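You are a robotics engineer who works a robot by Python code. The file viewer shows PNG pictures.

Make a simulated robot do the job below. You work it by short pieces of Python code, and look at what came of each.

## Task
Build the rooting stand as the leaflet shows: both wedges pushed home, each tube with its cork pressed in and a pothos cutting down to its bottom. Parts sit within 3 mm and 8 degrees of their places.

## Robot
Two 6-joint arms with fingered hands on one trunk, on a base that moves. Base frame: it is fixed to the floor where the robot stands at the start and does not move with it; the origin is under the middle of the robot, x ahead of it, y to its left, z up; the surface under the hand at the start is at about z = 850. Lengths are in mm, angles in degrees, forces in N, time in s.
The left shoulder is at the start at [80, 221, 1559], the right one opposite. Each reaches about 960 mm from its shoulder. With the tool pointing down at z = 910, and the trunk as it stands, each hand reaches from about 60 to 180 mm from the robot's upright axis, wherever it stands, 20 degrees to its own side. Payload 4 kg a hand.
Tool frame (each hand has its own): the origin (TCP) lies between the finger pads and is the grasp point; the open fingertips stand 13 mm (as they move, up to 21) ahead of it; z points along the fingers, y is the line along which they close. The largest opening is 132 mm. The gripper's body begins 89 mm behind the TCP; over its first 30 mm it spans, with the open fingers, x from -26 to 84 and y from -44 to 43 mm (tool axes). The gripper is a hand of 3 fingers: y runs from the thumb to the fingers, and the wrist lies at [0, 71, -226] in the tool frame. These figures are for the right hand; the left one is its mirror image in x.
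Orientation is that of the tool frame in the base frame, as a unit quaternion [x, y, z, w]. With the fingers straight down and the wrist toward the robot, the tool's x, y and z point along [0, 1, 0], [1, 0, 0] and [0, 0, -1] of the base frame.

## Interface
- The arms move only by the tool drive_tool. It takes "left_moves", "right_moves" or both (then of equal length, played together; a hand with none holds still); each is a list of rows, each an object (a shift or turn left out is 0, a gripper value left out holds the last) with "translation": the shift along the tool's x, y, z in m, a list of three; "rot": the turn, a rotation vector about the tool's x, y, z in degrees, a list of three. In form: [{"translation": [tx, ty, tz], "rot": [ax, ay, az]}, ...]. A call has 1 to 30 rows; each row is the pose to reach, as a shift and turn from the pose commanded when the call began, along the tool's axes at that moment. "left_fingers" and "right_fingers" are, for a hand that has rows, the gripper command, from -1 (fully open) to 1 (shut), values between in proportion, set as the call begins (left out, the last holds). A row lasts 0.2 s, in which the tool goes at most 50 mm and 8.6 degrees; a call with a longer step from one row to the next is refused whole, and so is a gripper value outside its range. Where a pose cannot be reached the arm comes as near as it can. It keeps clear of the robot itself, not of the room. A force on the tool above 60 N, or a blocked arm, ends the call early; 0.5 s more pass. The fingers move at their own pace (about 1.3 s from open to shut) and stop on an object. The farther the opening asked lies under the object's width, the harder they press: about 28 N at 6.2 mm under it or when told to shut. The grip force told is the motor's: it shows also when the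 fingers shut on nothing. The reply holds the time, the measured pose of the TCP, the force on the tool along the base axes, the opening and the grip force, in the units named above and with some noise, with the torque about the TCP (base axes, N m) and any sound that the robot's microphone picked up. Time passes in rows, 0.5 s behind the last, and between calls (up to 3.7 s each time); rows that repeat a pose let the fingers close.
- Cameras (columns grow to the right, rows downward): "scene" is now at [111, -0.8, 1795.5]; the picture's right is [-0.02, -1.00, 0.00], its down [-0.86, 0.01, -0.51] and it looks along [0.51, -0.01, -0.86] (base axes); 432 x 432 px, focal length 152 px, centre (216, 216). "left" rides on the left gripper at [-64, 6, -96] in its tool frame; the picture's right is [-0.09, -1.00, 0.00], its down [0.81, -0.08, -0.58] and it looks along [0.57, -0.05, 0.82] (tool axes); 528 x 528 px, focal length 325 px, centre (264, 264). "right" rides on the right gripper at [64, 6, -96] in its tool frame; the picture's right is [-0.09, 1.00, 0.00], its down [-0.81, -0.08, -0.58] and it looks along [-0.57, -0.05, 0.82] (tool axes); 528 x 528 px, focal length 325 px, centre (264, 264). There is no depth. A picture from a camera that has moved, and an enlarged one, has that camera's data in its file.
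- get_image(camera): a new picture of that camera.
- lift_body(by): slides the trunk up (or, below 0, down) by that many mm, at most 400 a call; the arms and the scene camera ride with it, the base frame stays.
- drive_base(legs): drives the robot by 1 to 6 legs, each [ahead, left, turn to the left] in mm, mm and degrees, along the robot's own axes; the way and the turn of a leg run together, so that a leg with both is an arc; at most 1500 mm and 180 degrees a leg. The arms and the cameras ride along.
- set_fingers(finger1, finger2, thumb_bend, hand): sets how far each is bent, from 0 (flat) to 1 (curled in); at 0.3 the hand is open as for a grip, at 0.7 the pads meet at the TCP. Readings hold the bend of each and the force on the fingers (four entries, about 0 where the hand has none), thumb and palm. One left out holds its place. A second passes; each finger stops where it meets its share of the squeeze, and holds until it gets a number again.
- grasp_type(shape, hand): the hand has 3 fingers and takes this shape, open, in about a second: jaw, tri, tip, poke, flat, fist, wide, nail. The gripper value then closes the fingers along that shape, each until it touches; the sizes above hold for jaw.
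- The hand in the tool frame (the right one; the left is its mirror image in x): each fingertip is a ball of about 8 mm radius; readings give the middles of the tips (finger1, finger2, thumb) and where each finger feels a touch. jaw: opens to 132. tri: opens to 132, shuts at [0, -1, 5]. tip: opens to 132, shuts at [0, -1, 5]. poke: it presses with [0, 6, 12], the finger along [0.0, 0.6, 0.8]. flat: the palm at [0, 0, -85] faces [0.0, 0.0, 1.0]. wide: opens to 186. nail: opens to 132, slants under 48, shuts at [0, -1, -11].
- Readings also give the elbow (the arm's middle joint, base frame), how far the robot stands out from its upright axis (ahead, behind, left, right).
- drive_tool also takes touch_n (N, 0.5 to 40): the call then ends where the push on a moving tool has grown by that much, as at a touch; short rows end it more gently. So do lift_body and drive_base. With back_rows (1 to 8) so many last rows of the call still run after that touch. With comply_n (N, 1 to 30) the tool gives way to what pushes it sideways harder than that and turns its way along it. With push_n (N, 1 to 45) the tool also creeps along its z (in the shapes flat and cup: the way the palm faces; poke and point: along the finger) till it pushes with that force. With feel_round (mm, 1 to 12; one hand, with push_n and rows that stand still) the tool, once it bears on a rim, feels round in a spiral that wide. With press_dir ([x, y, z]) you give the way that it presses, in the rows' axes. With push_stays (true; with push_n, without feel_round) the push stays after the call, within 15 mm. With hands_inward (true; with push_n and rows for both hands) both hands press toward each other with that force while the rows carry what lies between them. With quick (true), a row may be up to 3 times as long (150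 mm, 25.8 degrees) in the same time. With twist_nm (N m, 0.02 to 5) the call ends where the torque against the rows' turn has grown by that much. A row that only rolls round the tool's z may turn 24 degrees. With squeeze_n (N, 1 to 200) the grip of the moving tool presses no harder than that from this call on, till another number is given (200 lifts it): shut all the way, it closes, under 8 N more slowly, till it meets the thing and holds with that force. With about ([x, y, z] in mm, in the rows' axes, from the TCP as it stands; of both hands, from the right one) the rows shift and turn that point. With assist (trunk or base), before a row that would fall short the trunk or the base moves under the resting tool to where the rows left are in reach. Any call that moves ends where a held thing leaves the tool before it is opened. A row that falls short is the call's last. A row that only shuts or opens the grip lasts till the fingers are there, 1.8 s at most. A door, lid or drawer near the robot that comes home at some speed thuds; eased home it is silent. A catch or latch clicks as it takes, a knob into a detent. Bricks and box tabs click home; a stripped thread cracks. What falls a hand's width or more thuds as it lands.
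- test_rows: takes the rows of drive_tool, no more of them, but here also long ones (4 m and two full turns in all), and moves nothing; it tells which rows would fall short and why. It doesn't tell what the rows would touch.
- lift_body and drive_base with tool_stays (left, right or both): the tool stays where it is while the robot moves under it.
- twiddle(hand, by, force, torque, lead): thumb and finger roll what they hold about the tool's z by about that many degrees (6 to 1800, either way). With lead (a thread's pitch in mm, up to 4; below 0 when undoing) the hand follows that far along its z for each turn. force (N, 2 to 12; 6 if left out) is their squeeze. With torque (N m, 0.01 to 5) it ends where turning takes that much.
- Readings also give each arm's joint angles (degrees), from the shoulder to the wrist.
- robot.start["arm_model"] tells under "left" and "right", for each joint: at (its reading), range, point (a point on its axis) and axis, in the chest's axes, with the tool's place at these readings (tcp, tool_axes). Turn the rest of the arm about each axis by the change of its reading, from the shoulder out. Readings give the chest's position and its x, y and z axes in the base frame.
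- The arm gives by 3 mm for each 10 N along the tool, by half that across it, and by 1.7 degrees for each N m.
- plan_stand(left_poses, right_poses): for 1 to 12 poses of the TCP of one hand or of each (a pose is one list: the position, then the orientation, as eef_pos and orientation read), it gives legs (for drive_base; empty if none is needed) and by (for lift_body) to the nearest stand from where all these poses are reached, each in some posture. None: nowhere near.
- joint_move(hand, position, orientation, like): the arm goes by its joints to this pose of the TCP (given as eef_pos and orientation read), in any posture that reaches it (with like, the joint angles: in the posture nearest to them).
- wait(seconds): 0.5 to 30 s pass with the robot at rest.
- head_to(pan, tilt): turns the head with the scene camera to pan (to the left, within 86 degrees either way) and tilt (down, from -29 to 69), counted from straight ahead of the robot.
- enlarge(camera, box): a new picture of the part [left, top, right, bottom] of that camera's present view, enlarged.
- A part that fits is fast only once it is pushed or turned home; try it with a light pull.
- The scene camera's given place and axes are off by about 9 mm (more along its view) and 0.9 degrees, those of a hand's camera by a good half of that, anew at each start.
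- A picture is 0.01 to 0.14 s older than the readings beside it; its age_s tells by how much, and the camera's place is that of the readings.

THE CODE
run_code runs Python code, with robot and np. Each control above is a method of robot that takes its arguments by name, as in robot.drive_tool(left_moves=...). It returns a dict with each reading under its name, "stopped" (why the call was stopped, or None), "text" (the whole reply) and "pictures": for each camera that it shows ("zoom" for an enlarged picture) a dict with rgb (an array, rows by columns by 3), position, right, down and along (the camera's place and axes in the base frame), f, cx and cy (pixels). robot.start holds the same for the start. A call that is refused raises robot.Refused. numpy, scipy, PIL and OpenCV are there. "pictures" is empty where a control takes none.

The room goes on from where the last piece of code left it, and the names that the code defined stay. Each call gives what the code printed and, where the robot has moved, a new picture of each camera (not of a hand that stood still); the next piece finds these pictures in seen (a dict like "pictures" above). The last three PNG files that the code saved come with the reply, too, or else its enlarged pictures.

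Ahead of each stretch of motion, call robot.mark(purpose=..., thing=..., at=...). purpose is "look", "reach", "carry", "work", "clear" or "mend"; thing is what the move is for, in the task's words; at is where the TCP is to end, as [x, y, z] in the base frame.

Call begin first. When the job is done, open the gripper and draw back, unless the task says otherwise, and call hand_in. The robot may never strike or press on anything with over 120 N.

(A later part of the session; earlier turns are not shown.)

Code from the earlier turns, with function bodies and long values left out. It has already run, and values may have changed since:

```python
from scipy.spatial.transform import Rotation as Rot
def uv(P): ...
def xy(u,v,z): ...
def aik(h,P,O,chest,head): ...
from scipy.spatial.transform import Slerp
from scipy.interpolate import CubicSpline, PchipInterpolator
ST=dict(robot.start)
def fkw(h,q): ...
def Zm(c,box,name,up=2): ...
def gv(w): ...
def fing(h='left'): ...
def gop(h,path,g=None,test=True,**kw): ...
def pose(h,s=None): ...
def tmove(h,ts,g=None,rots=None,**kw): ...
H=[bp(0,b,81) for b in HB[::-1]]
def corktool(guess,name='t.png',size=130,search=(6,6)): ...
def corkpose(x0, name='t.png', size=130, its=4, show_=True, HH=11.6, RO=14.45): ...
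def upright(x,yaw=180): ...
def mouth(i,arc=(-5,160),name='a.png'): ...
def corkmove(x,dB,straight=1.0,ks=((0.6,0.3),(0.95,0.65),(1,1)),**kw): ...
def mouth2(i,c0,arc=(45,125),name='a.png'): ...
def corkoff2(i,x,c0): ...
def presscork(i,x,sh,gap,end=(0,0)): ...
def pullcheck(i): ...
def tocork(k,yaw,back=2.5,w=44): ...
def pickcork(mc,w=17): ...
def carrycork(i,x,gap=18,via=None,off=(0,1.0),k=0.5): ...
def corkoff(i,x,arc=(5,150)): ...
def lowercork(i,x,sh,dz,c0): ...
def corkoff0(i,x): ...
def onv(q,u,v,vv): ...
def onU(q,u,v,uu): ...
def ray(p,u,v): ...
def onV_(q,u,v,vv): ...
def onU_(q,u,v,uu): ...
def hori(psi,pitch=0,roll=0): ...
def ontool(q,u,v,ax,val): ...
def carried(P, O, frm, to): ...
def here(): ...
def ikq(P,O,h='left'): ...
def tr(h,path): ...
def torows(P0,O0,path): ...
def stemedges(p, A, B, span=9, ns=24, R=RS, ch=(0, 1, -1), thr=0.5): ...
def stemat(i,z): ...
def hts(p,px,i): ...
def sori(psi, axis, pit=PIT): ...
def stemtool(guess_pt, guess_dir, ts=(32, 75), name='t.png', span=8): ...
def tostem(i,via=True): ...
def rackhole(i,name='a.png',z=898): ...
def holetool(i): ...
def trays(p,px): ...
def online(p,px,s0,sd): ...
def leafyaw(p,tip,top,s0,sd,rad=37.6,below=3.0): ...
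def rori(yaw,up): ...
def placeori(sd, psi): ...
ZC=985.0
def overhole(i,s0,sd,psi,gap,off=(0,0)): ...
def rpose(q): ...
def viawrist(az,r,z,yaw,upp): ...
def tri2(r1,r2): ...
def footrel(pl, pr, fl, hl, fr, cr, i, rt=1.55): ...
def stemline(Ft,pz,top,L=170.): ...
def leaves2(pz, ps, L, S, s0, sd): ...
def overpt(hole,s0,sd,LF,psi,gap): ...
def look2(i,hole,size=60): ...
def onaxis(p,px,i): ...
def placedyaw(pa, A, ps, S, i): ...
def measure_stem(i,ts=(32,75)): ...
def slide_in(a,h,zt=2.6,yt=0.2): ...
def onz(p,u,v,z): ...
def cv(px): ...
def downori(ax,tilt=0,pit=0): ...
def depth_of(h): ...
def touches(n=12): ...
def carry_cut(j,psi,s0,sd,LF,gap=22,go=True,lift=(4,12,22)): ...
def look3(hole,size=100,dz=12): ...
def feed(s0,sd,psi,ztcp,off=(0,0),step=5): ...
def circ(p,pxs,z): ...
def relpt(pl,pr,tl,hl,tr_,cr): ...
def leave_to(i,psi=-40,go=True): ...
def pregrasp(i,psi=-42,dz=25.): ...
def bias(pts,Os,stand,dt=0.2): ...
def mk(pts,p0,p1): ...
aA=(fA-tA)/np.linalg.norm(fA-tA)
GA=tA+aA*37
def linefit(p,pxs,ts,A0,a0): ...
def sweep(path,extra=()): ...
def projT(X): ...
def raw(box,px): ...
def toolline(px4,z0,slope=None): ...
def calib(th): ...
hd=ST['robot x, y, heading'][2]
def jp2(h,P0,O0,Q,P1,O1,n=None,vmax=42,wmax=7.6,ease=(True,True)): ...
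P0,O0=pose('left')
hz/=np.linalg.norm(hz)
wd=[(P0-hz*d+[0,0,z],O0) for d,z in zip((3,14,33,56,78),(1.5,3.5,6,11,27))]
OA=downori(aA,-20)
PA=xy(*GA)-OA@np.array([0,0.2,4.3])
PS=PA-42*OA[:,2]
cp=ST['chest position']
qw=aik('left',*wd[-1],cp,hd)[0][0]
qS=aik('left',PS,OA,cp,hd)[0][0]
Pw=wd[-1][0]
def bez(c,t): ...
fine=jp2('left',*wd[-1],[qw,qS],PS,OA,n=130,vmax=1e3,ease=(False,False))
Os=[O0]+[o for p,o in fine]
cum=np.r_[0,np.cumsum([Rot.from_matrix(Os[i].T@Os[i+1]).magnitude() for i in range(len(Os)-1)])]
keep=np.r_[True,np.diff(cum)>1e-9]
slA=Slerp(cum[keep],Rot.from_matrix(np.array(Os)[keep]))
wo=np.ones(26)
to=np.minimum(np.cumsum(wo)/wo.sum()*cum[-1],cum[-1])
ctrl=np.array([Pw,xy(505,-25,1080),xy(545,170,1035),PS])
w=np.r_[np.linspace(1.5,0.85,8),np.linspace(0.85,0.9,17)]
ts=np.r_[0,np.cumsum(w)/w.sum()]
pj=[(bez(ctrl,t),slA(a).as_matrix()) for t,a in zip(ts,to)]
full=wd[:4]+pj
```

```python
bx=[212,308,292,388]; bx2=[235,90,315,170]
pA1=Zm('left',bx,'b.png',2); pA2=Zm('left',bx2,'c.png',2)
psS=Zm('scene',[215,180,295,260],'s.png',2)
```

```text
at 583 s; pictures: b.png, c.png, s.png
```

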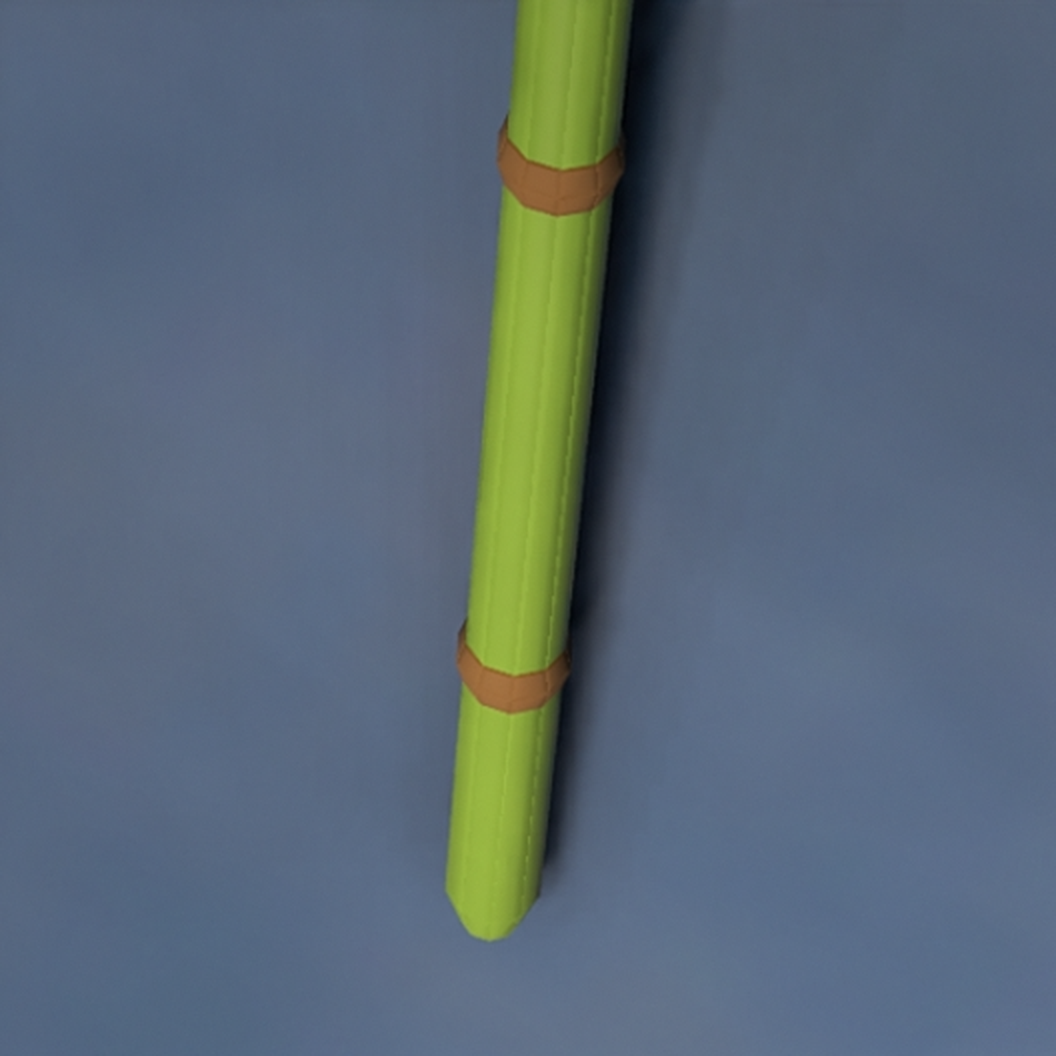

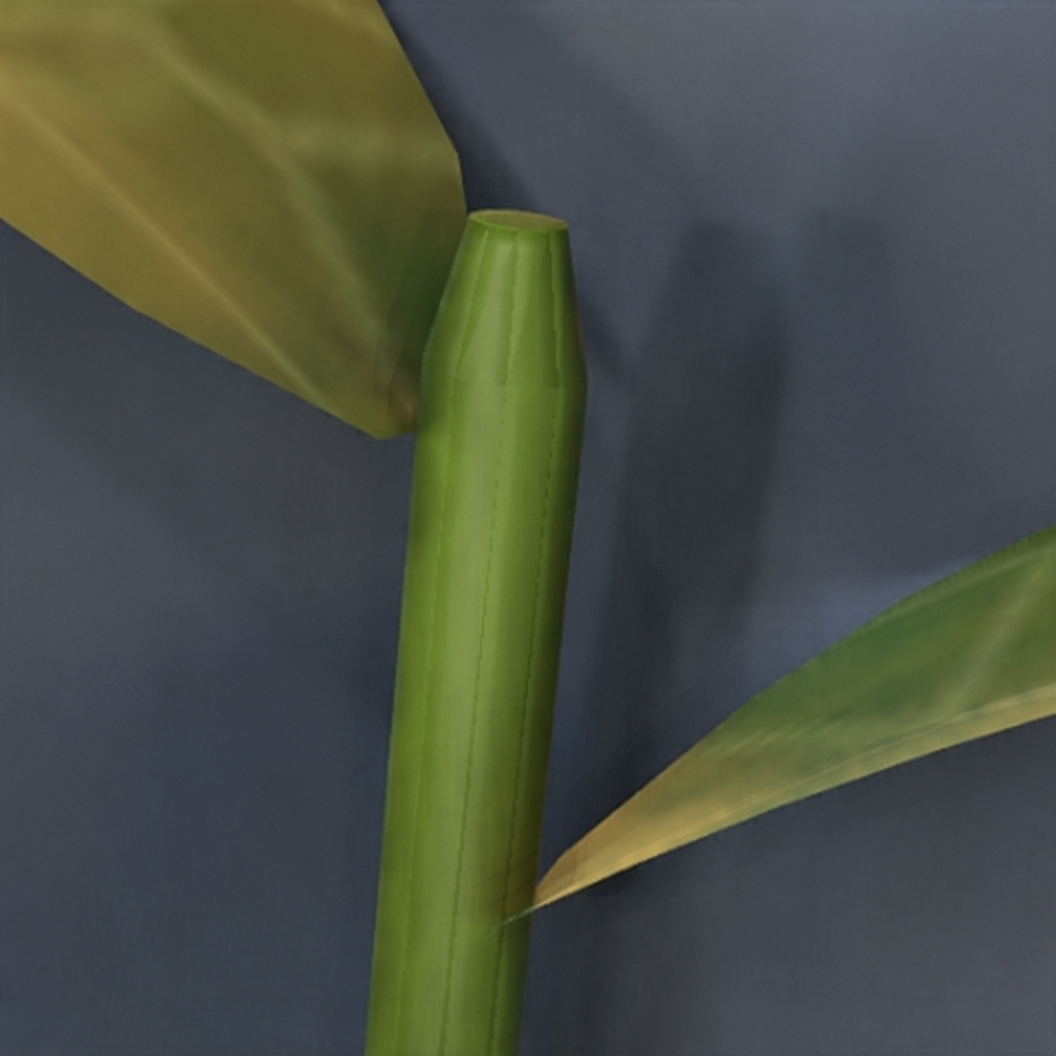

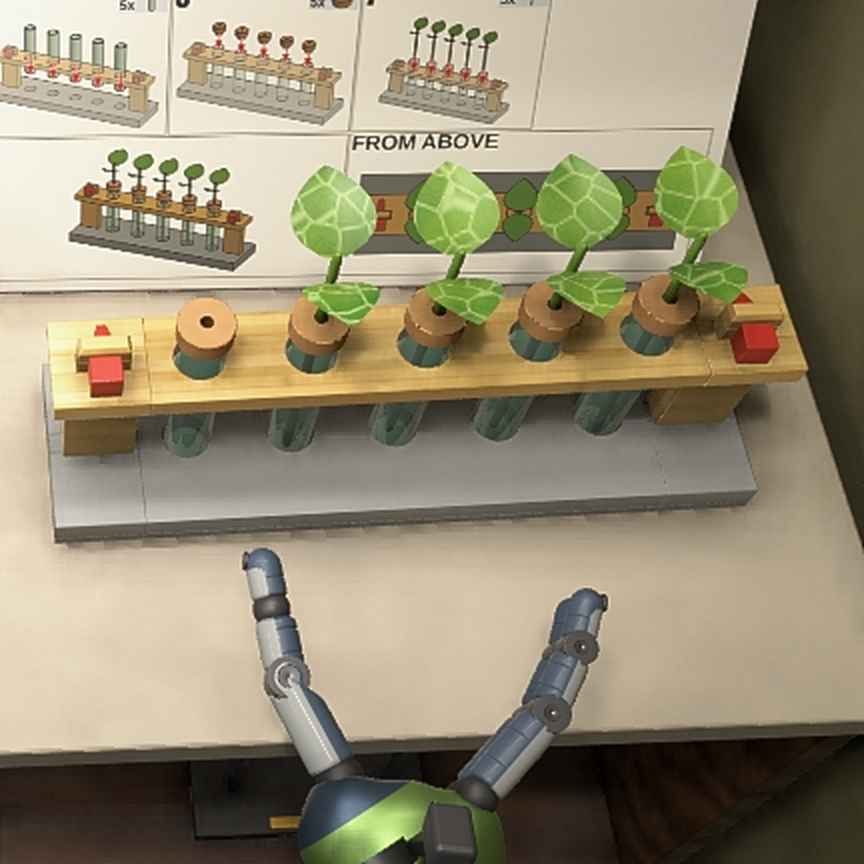

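```python
x=toolline([raw(bx2,(518,220)),raw(bx,(558,198)),raw(bx,(511,700)),raw(bx,(490,940))],46)
P0,O0=pose('left')
sA=np.array([0,x[0],x[1]]); dA=np.array([1,x[2],x[3]]); dA/=np.linalg.norm(dA)
topA=P0+O0@(sA+dA*x[4]); footA=P0+O0@(sA+dA*(x[4]+171)); print(uv(topA).round(1),uv(footA).round(1),uv(O0@dA).round(3))
pA3=Zm('left',[120,20,440,340],'a.png',2)
```

```text
y 1.59 z 42.16 slopes -0.0189 0.0125 top -37.3 res [-0.   -0.01 -0.02  0.16  0.08 -0.38 -0.06  0.23]
[498.9 269.4 880.1] [545.4 105.7 862.7] [ 0.27 -0.96 -0.1 ]
at 583 s; pictures: a.png
```

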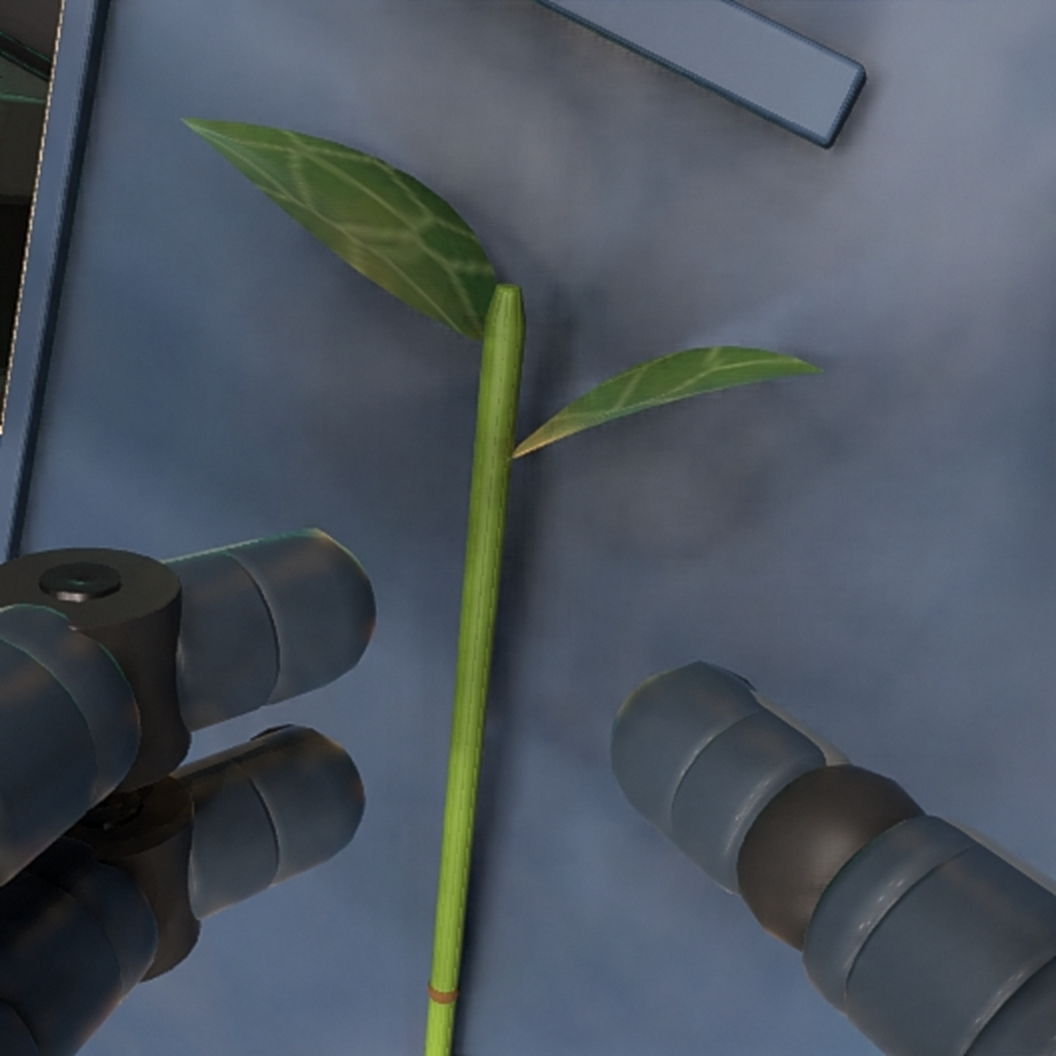

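```python
leafyaw(pA3,(822,370),(508,288),sA,dA)
Rr=Rot.from_rotvec(np.cross([1,0,0],dA)); O1=O0@Rr.as_matrix()
P1=topA+O1@np.array([36.7,-0.2,-4.3-0.8])
print(uv(P1).round(1), 'thumb nail z',(P1+O1@np.array([0,-15,4+11]))[2].round(1))
path=[(P0+(P1-P0)*f,O0@Rot.from_rotvec(Rr.as_rotvec()*min(1,f*1.6)).as_matrix()) for f in (0.12,0.3,0.5,0.68,0.82,0.92,0.975,1.0)]
robot.mark(purpose='reach',thing='last pothos cutting',at=P1.round().tolist())
r=gop('left',path,g=gv(12),touch_n=2.5); fing()
bx=[205,365,285,445]; bx2=[245,120,325,200]
pA1=Zm('left',bx,'b.png',2); pA2=Zm('left',bx2,'c.png',2)
```

```text
top -37.1 by radius [(np.float64(58.8), np.float64(1.6)), (np.float64(85.2), np.float64(5.2))] by height 69.2 36.7
[510.9 234.3 881.1] thumb nail z 861.9
t=585.9 stop=None left uvz=[510.05 234.17 881.99] F=[0.34 0.45 0.  ] M=[-0.01 -0.   -0.01] gap=13.4 grip=0.1 q=[-2.7, 1.1, 0.0, 110.4, -11.9, -94.2, -163.1] z=[-0.36 -0.01 -0.93] y=[-0.89 -0.29  0.34]
[[-11.6, 13.7, 5.7], [12.1, 14.6, 4.8], [0.5, -14.5, 3.7]] [0.0, 0.0, 0.0, 0.0, 0.1, 0.1] {'left_touch': [[-11.7, 1.9, 4.2], [12.1, 2.3, 3.4], [0.1, -2.9, 4.2]]}
at 586 s; pictures: scene, left, b.png, c.png
```

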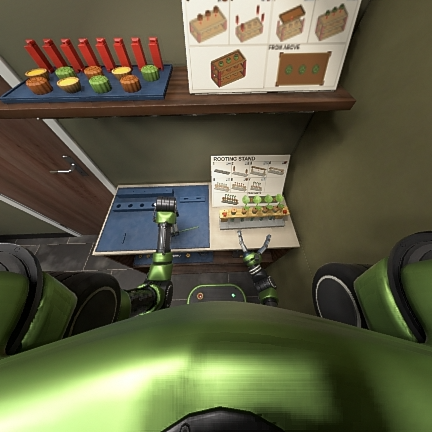

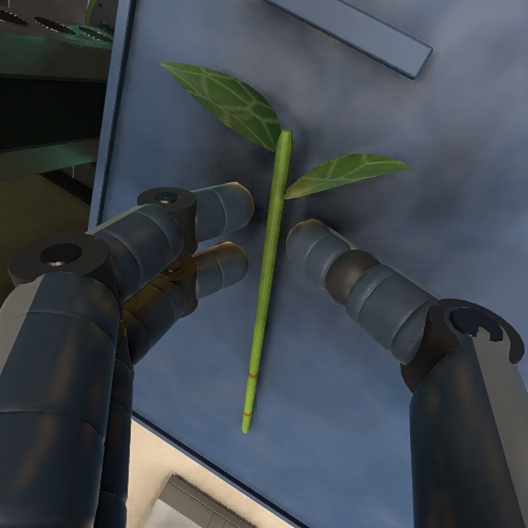

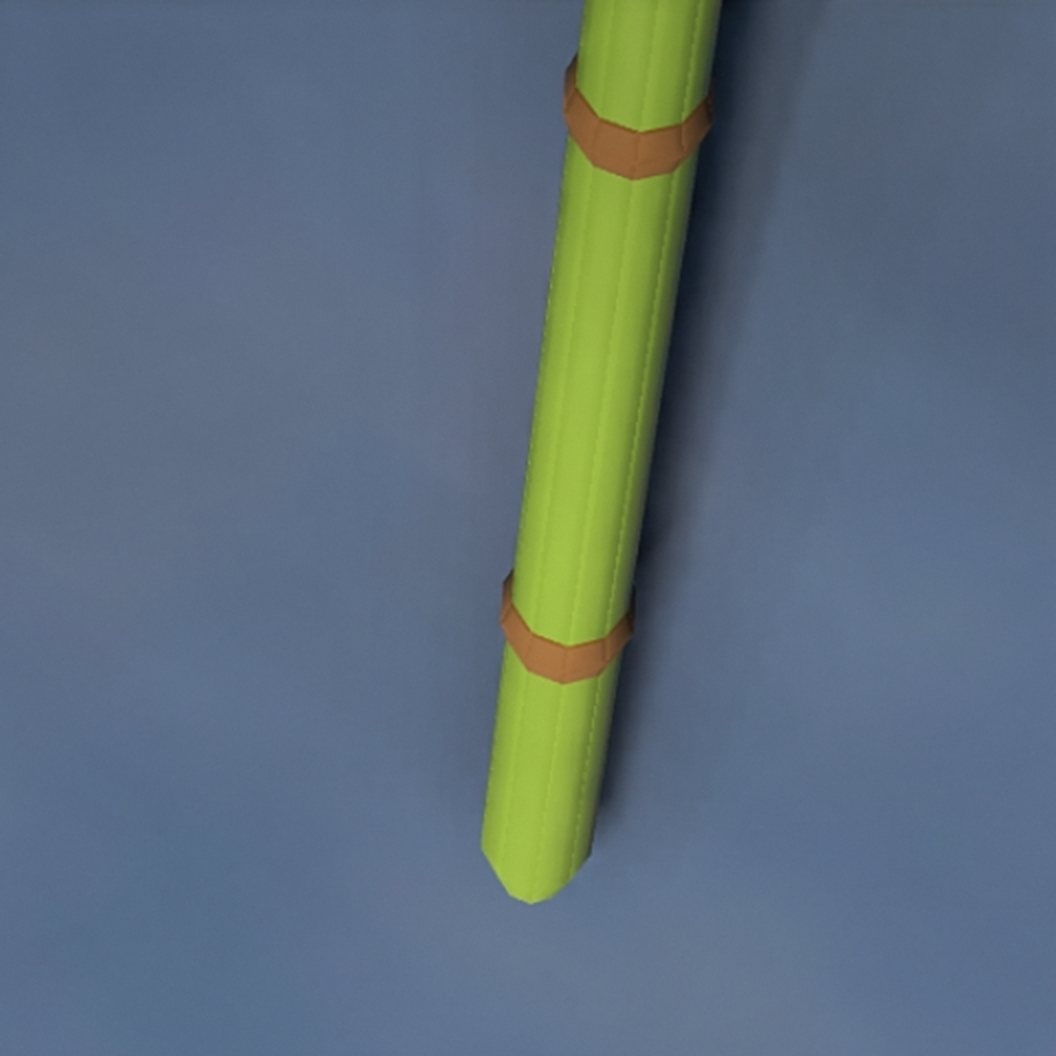

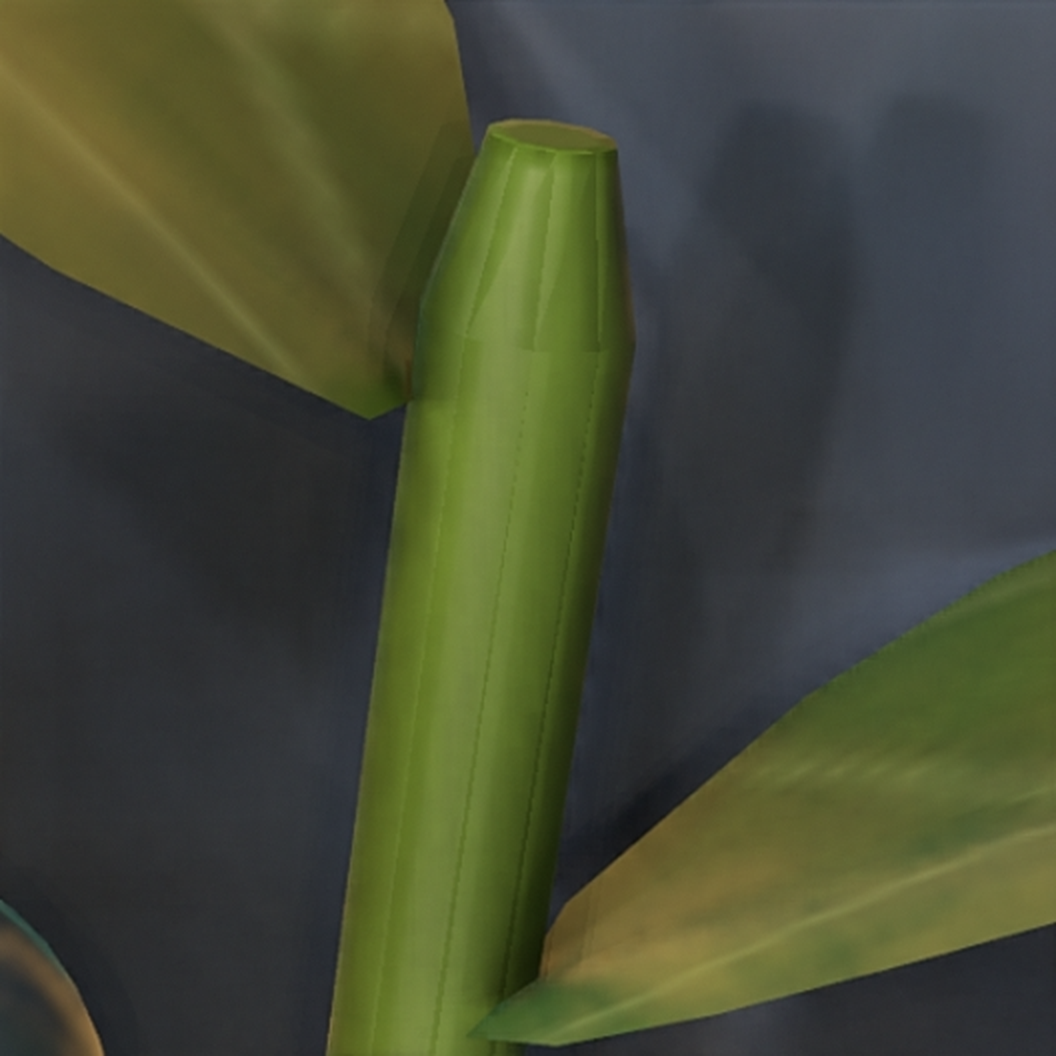

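```python
x=toolline([raw(bx2,(553,136)),raw(bx,(634,162)),raw(bx,(564,670)),raw(bx,(531,904))],5)
```

```text
y -0.57 z 6.68 slopes 0.0024 0.0018 top -37.0 res [ 0.01 -0.   -0.05  0.09  0.01 -0.24  0.03  0.15]
at 586 s; pictures: none, as the robot has not moved
```

```python
r=tmove('left',[(-0.15,-0.3,1.2),(-0.3,-0.6,2.3)],touch_n=2); fing()
pA1=Zm('left',bx,'b.png',2); pA2=Zm('left',bx2,'c.png',2)
```

```text
t=586.7 stop=None left uvz=[509.54 235.29 880.58] F=[-0.41  0.85  0.  ] M=[-0.01 -0.03 -0.01] gap=13.4 grip=0.0 q=[-2.7, 0.9, 0.0, 110.1, -11.9, -93.8, -163.0] z=[-0.36 -0.01 -0.93] y=[-0.89 -0.29  0.34]
[[-11.6, 13.7, 5.7], [12.1, 14.6, 4.8], [0.5, -14.5, 3.7]] [0.0, 0.0, 0.0, 0.0, 0.0, 0.0] {'left_touch': [[-11.7, 1.9, 4.2], [12.1, 2.3, 3.4], [0.1, -2.9, 4.2]]}
at 587 s; pictures: scene, left, b.png, c.png
```

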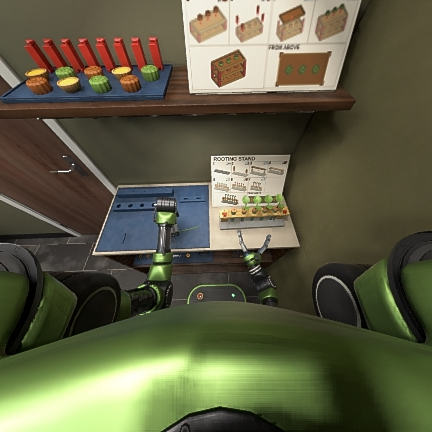

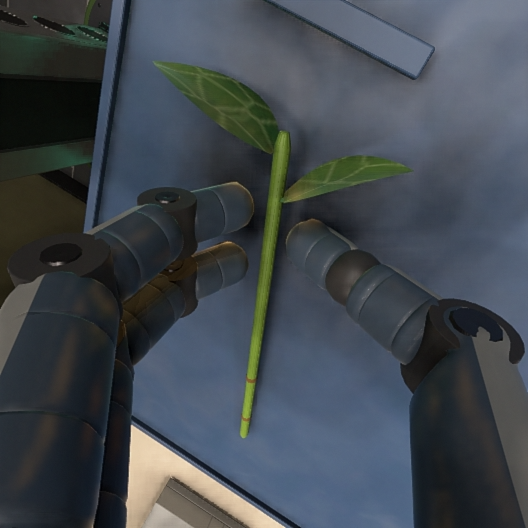

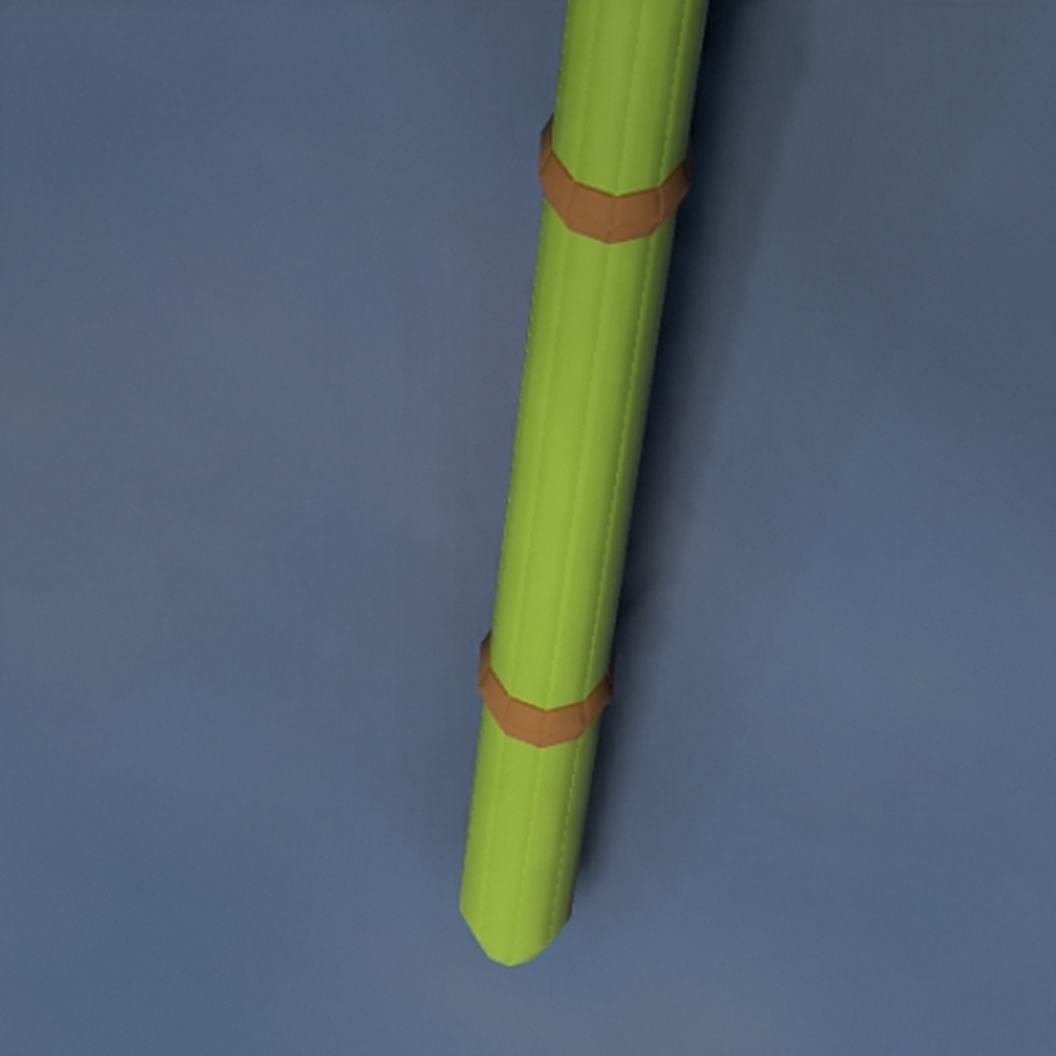

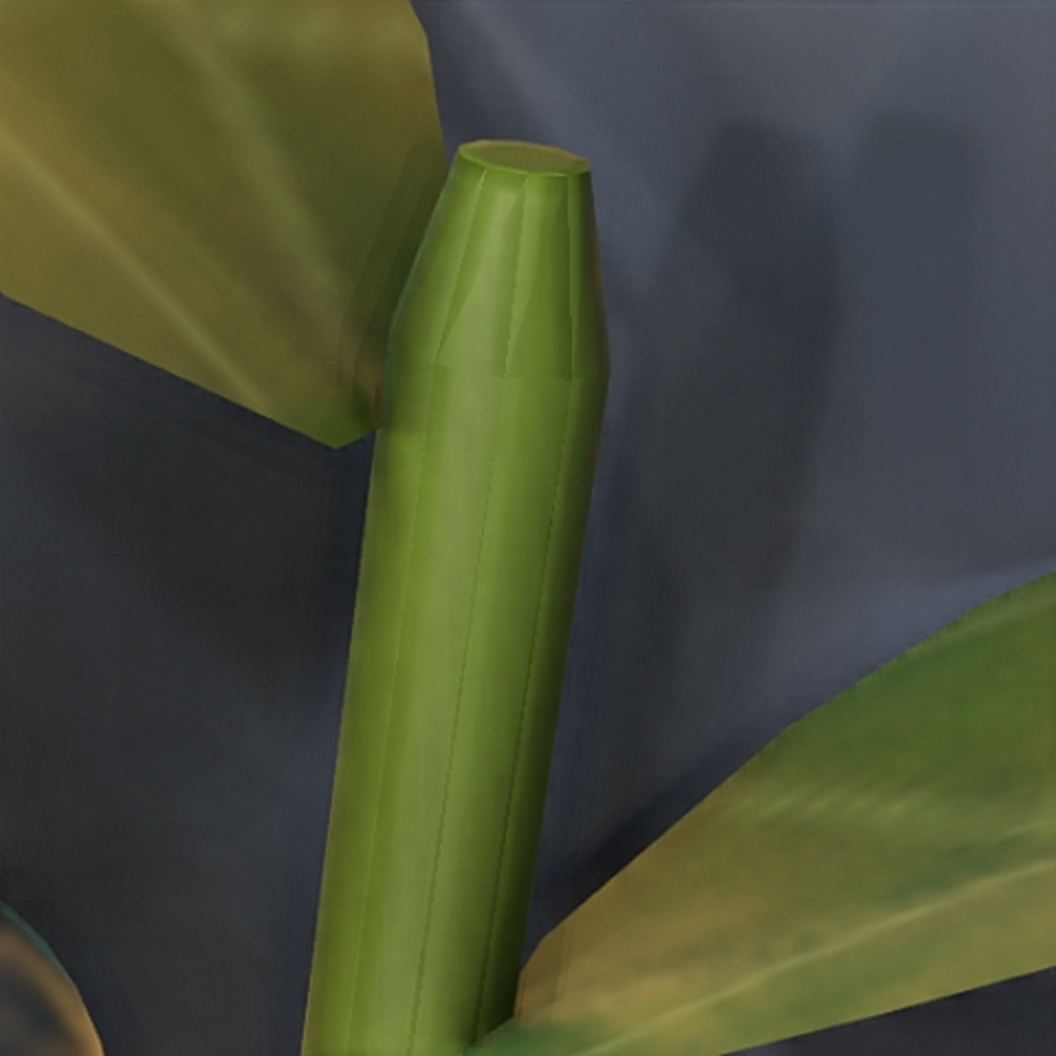

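```python
x=toolline([raw(bx2,(524,157)),raw(bx,(611,226)),raw(bx,(542,734)),raw(bx,(510,966))],5)
if abs(x[1]-4.3)<0.6:
    r=tmove('left',[(0,0,0)],g=gv(2.5),squeeze_n=5); fing()
    pA1=Zm('left',bx,'b.png',2); pA2=Zm('left',bx2,'c.png',2)
```

```text
y 0.24 z 3.80 slopes 0.0023 0.0020 top -37.2 res [ 0.01 -0.   -0.09  0.09  0.03 -0.26  0.05  0.17]
t=587.7 stop=None left uvz=[509.58 235.29 880.58] F=[ 0.35 -0.36 -0.7 ] M=[-0.01 -0.03 -0.01] gap=3.1 grip=4.5 q=[-2.7, 0.9, 0.0, 110.1, -11.9, -93.7, -163.0] z=[-0.36 -0.01 -0.93] y=[-0.89 -0.29  0.34]
[[-12.1, 9.8, 5.8], [12.5, 10.6, 5.0], [0.0, -9.5, 3.4]] [2.0, 1.8, 0.0, 0.1, 3.8, 0.0] {'left_touch': [[-11.1, 2.7, 4.4], [12.0, 3.3, 5.5], [-0.6, -2.1, 3.9]]}
at 588 s; pictures: scene, left, b.png, c.png
```

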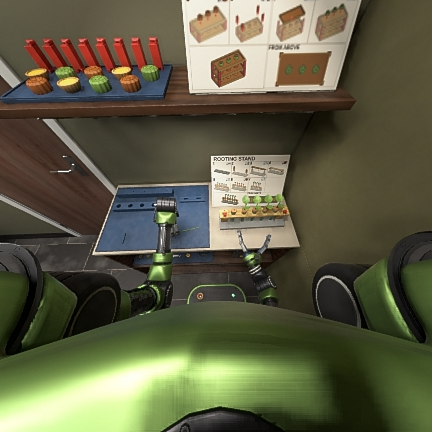

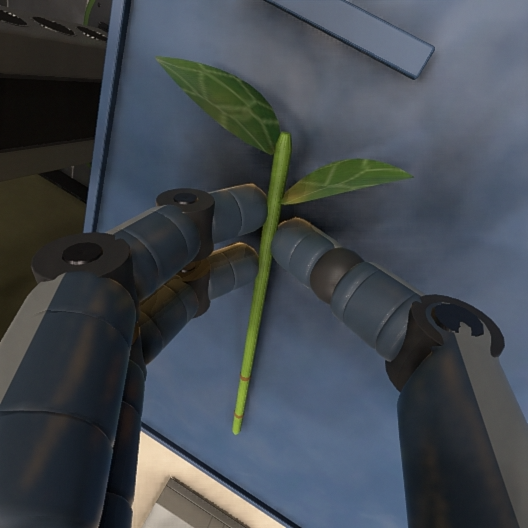

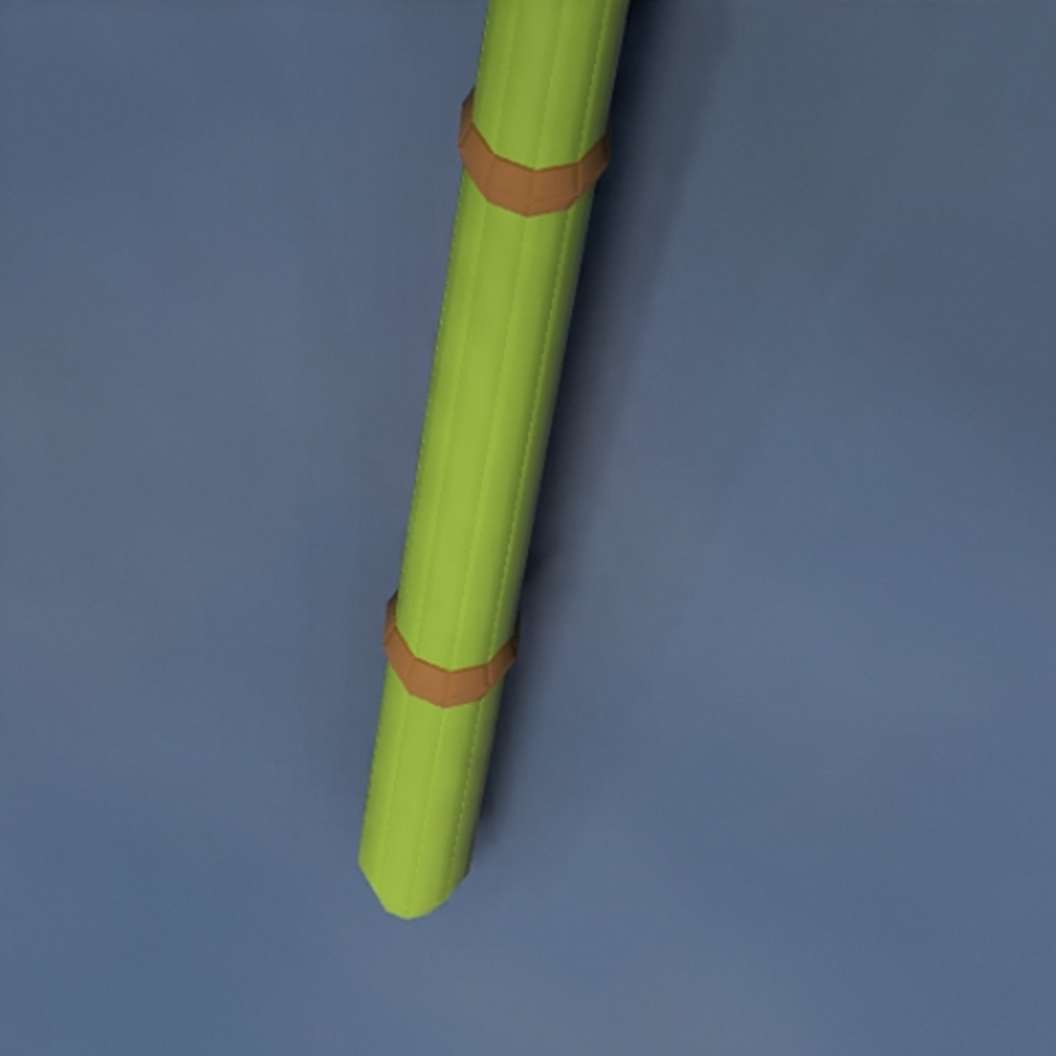

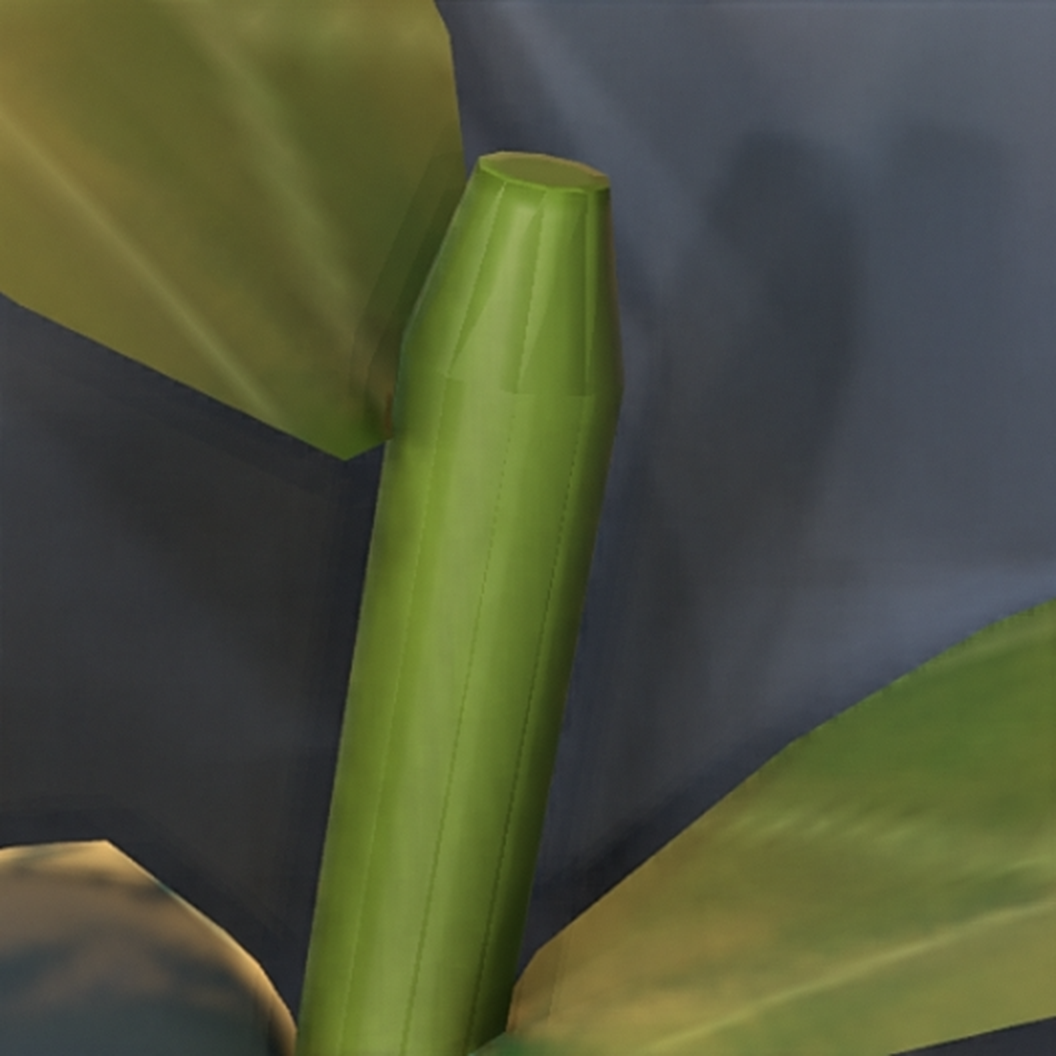

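```python
x=toolline([raw(bx2,(544,171)),raw(bx,(530,199)),raw(bx,(446,695)),raw(bx,(407,919))],5)
s0=np.array([0,x[0],x[1]]); sd=np.array([1,x[2],x[3]]); sd/=np.linalg.norm(sd); LF=171+x[4]; foot=s0+sd*LF
psi=-71
P1,O1=overpt(xy(H[4][0],H[4][1],ZC),s0,sd,LF,psi,10)
P0,O0=pose('left')
lift=[(P0+xy(0.1*d,0,d),O0) for d in (2.5,8,16,24,32,38)]
robot.mark(purpose='mend',thing='fallen pothos cutting, lift it and carry it to the fifth tube',at=P1.round().tolist())
r=gop('left',lift); fing()
pA3=Zm('left',[120,40,440,360],'a.png',2)
P0,O0=pose('left'); cp=ST['chest position']
q0=np.array(ST['left_joint angles']); q1=aik('left',P1,O1,cp,hd)[0][0]
fine=jp2('left',P0,O0,[q0,q1],P1,O1,n=130,vmax=1e3,ease=(False,False))
Os=[O0]+[o for p,o in fine]
cum=np.r_[0,np.cumsum([Rot.from_matrix(Os[i].T@Os[i+1]).magnitude() for i in range(len(Os)-1)])]
keep=np.r_[True,np.diff(cum)>1e-9]; slA=Slerp(cum[keep],Rot.from_matrix(np.array(Os)[keep])); print(np.degrees(cum[-1]))
ctrl=np.array([P0,xy(530,200,1010),xy(560,90,1150),xy(569,-20,1142)])
for t in np.linspace(0,1,13):
    P=bez(ctrl,t); O=slA(t*cum[-1]*0.97).as_matrix(); print(uv(P).round(),uv(P+O@foot).round(),aik('left',P,O,cp,hd)[0][0].round())
```

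```text
y 0.94 z 3.52 slopes 0.0319 0.0173 top -37.1 res [ 0.02 -0.   -0.13  0.1   0.03 -0.3   0.08  0.2 ]
t=589.4 stop=None left uvz=[513.91 234.75 916.97] F=[ 0.02  0.61 -0.6 ] M=[-0.01  0.01  0.  ] gap=2.5 grip=4.6 q=[-2.6, 3.2, 0.0, 114.1, -12.0, -99.8, -164.4] z=[-0.35 -0.01 -0.94] y=[-0.89 -0.29  0.34]
[[-12.1, 9.8, 5.8], [12.5, 10.6, 5.0], [0.0, -9.5, 3.4]] [2.5, 2.1, 0.0, 0.0, 4.6, 0.0] {'left_touch': [[-11.3, 3.1, 3.9], [11.6, 3.7, 4.4], [-0.2, -1.3, 3.7]]}
201.335825659299
[514. 235. 917.] [544. 105. 900.] [  -2.    4.    0.  113.  -12.  -99. -165.]
[518. 225. 941.] [571. 102. 953.] [   4.    5.    0.  116.   -1. -103. -155.]
[523. 211. 966.] [ 598.  106. 1001.] [  10.    6.    0.  116.   10. -107. -144.]
[528. 196. 993.] [ 623.  114. 1040.] [  14.    8.    0.  115.   20. -111. -131.]
[ 533.  178. 1018.] [ 645.  123. 1068.] [  17.    8.    0.  114.   29. -113. -116.]
[ 539.  158. 1044.] [ 664.  130. 1082.] [  18.    8.    0.  113.   38. -116. -100.]
[ 544.  136. 1067.] [ 677.  130. 1084.] [  17.    7.    0.  112.   47. -117.  -83.]
[ 549.  112. 1089.] [ 682.  123. 1077.] [  15.    6.    0.  112.   56. -117.  -65.]
[ 554.   87. 1108.] [ 679.  106. 1063.] [  13.    5.    0.  113.   64. -117.  -46.]
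[ 559.   61. 1123.] [ 667.   81. 1046.] [   9.    5.    0.  113.   73. -115.  -27.]
[ 563.   35. 1135.] [ 646.   49. 1030.] [   6.    5.    0.  112.   81. -112.   -9.]
[ 566.    7. 1141.] [ 618.   14. 1017.] [   2.    6.    0.  111.   88. -109.    7.]
[ 569.  -20. 1142.] [ 585.  -21. 1009.] [  -2.    7.    0.  108.   95. -106.   22.]
at 589 s; pictures: scene, left, a.png
```

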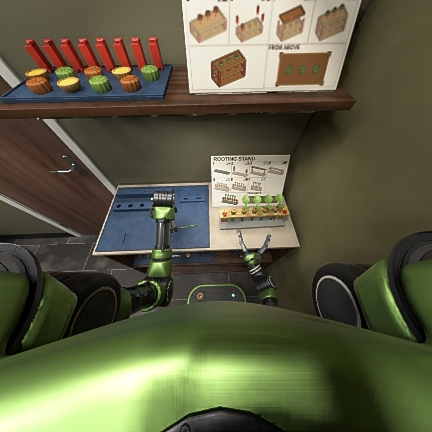

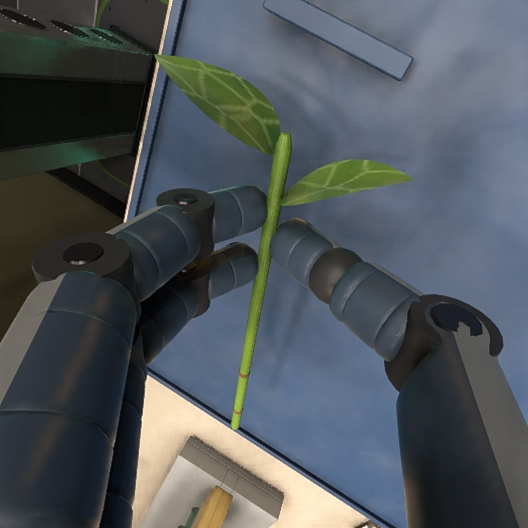

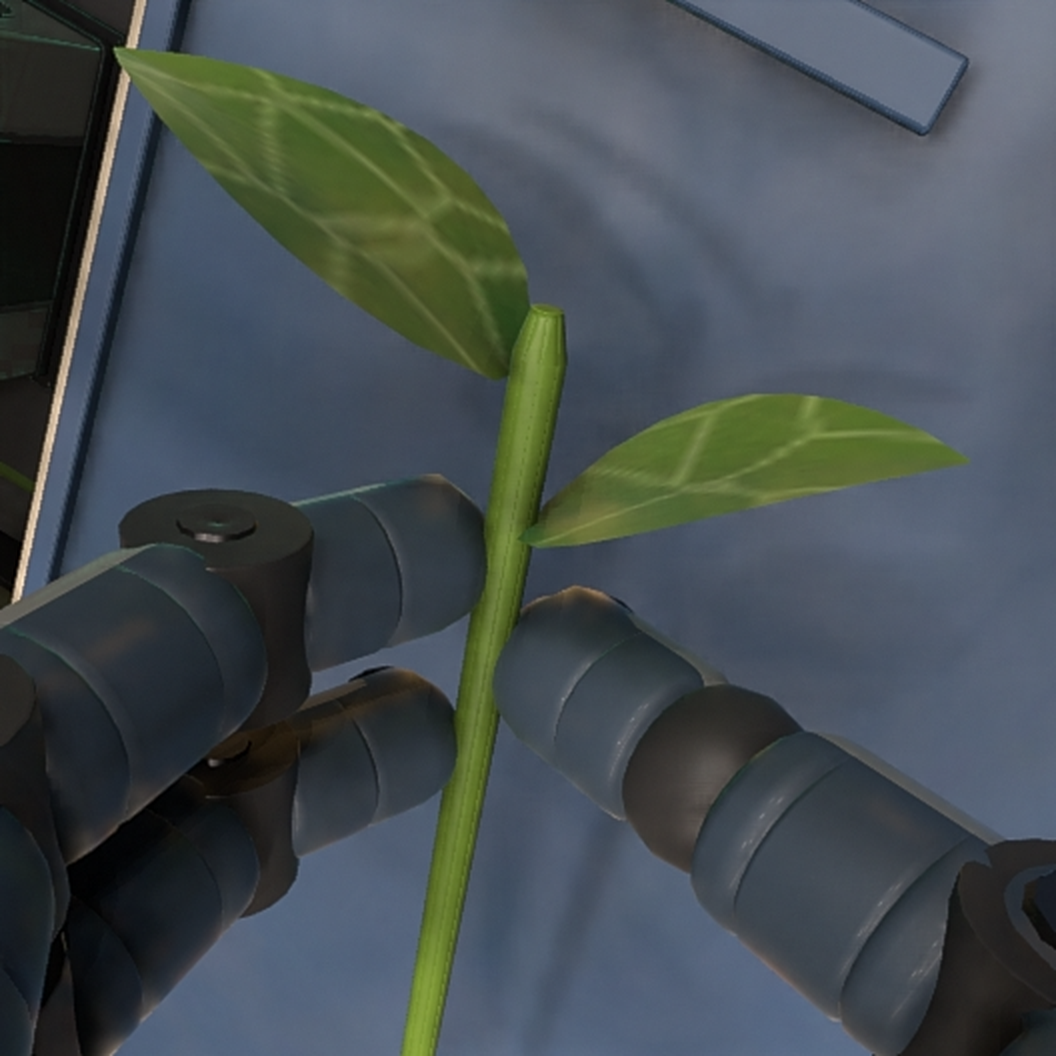

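```python
qm=(q0+q1)/2; qm[5]=-84
fine=jp2('left',P0,O0,[q0,qm,q1],P1,O1,n=130,vmax=1e3,ease=(False,False))
Os=[O0]+[o for p,o in fine]
cum=np.r_[0,np.cumsum([Rot.from_matrix(Os[i].T@Os[i+1]).magnitude() for i in range(len(Os)-1)])]
keep=np.r_[True,np.diff(cum)>1e-9]; slA=Slerp(cum[keep],Rot.from_matrix(np.array(Os)[keep])); print(np.degrees(cum[-1]))
ctrl=np.array([P0,xy(525,190,985),xy(555,90,1140),xy(569,-10,1141)])
def way(t): return bez(ctrl,t),slA(t*cum[-1]*0.95).as_matrix()
for t in np.linspace(0,1,13):
    P,O=way(t); print(uv(P).round(),uv(P+O@foot).round(),aik('left',P,O,cp,hd)[0][0].round())
def eas(n):
    w=np.ones(n); w[0]=w[-1]=0.35; w[1]=w[-2]=0.85; return np.cumsum(w)/w.sum()
pa=[way(0.5*t) for t in eas(24)]
sweep([way(t) for t in np.linspace(0,1,40)],[foot]); print(tr('left',pa))
pA1=Zm('left',bx,'b.png',2); pA2=Zm('left',bx2,'c.png',2)
```

```text
220.84088726678536
[514. 235. 917.] [544. 105. 900.] [  -2.    4.    0.  113.  -12.  -99. -165.]
[517. 222. 936.] [569. 100. 953.] [   5.    2.    0.  118.   -0.  -98. -155.]
[521. 208. 957.] [ 591.  104. 1004.] [  11.    1.    0.  121.   12.  -98. -145.]
[525. 192. 981.] [ 612.  116. 1048.] [  16.    0.    0.  120.   23.  -98. -133.]
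[ 530.  174. 1005.] [ 633.  131. 1080.] [  19.   -1.    0.  119.   33.  -99. -120.]
[ 535.  154. 1030.] [ 651.  143. 1096.] [  20.   -1.    0.  118.   42. -100. -105.]
[ 540.  133. 1054.] [ 666.  148. 1098.] [  19.   -2.    0.  117.   49. -100.  -89.]
[ 546.  111. 1077.] [ 675.  142. 1089.] [  17.   -3.    0.  117.   56. -101.  -72.]
[ 551.   88. 1098.] [ 677.  125. 1072.] [  14.   -4.    0.  117.   63. -102.  -54.]
[ 556.   64. 1115.] [ 669.   98. 1052.] [  10.   -3.    0.  117.   70. -102.  -35.]
[ 561.   40. 1129.] [ 652.   63. 1033.] [   6.   -2.    0.  116.   78. -102.  -17.]
[ 565.   15. 1138.] [ 626.   25. 1019.] [   2.    1.    0.  114.   85. -103.    1.]
[ 569.  -10. 1141.] [ 594.  -10. 1009.] [  -1.    5.    0.  110.   93. -104.   18.]
lowest [544. 105. 900.] leaflet gap 143.0 lowest over stand [ 594.  -10. 1009.] highest 1223.0 rightmost [ 548.  -24. 1138.]
every row is in reach
at 589 s; pictures: scene, b.png, c.png
```

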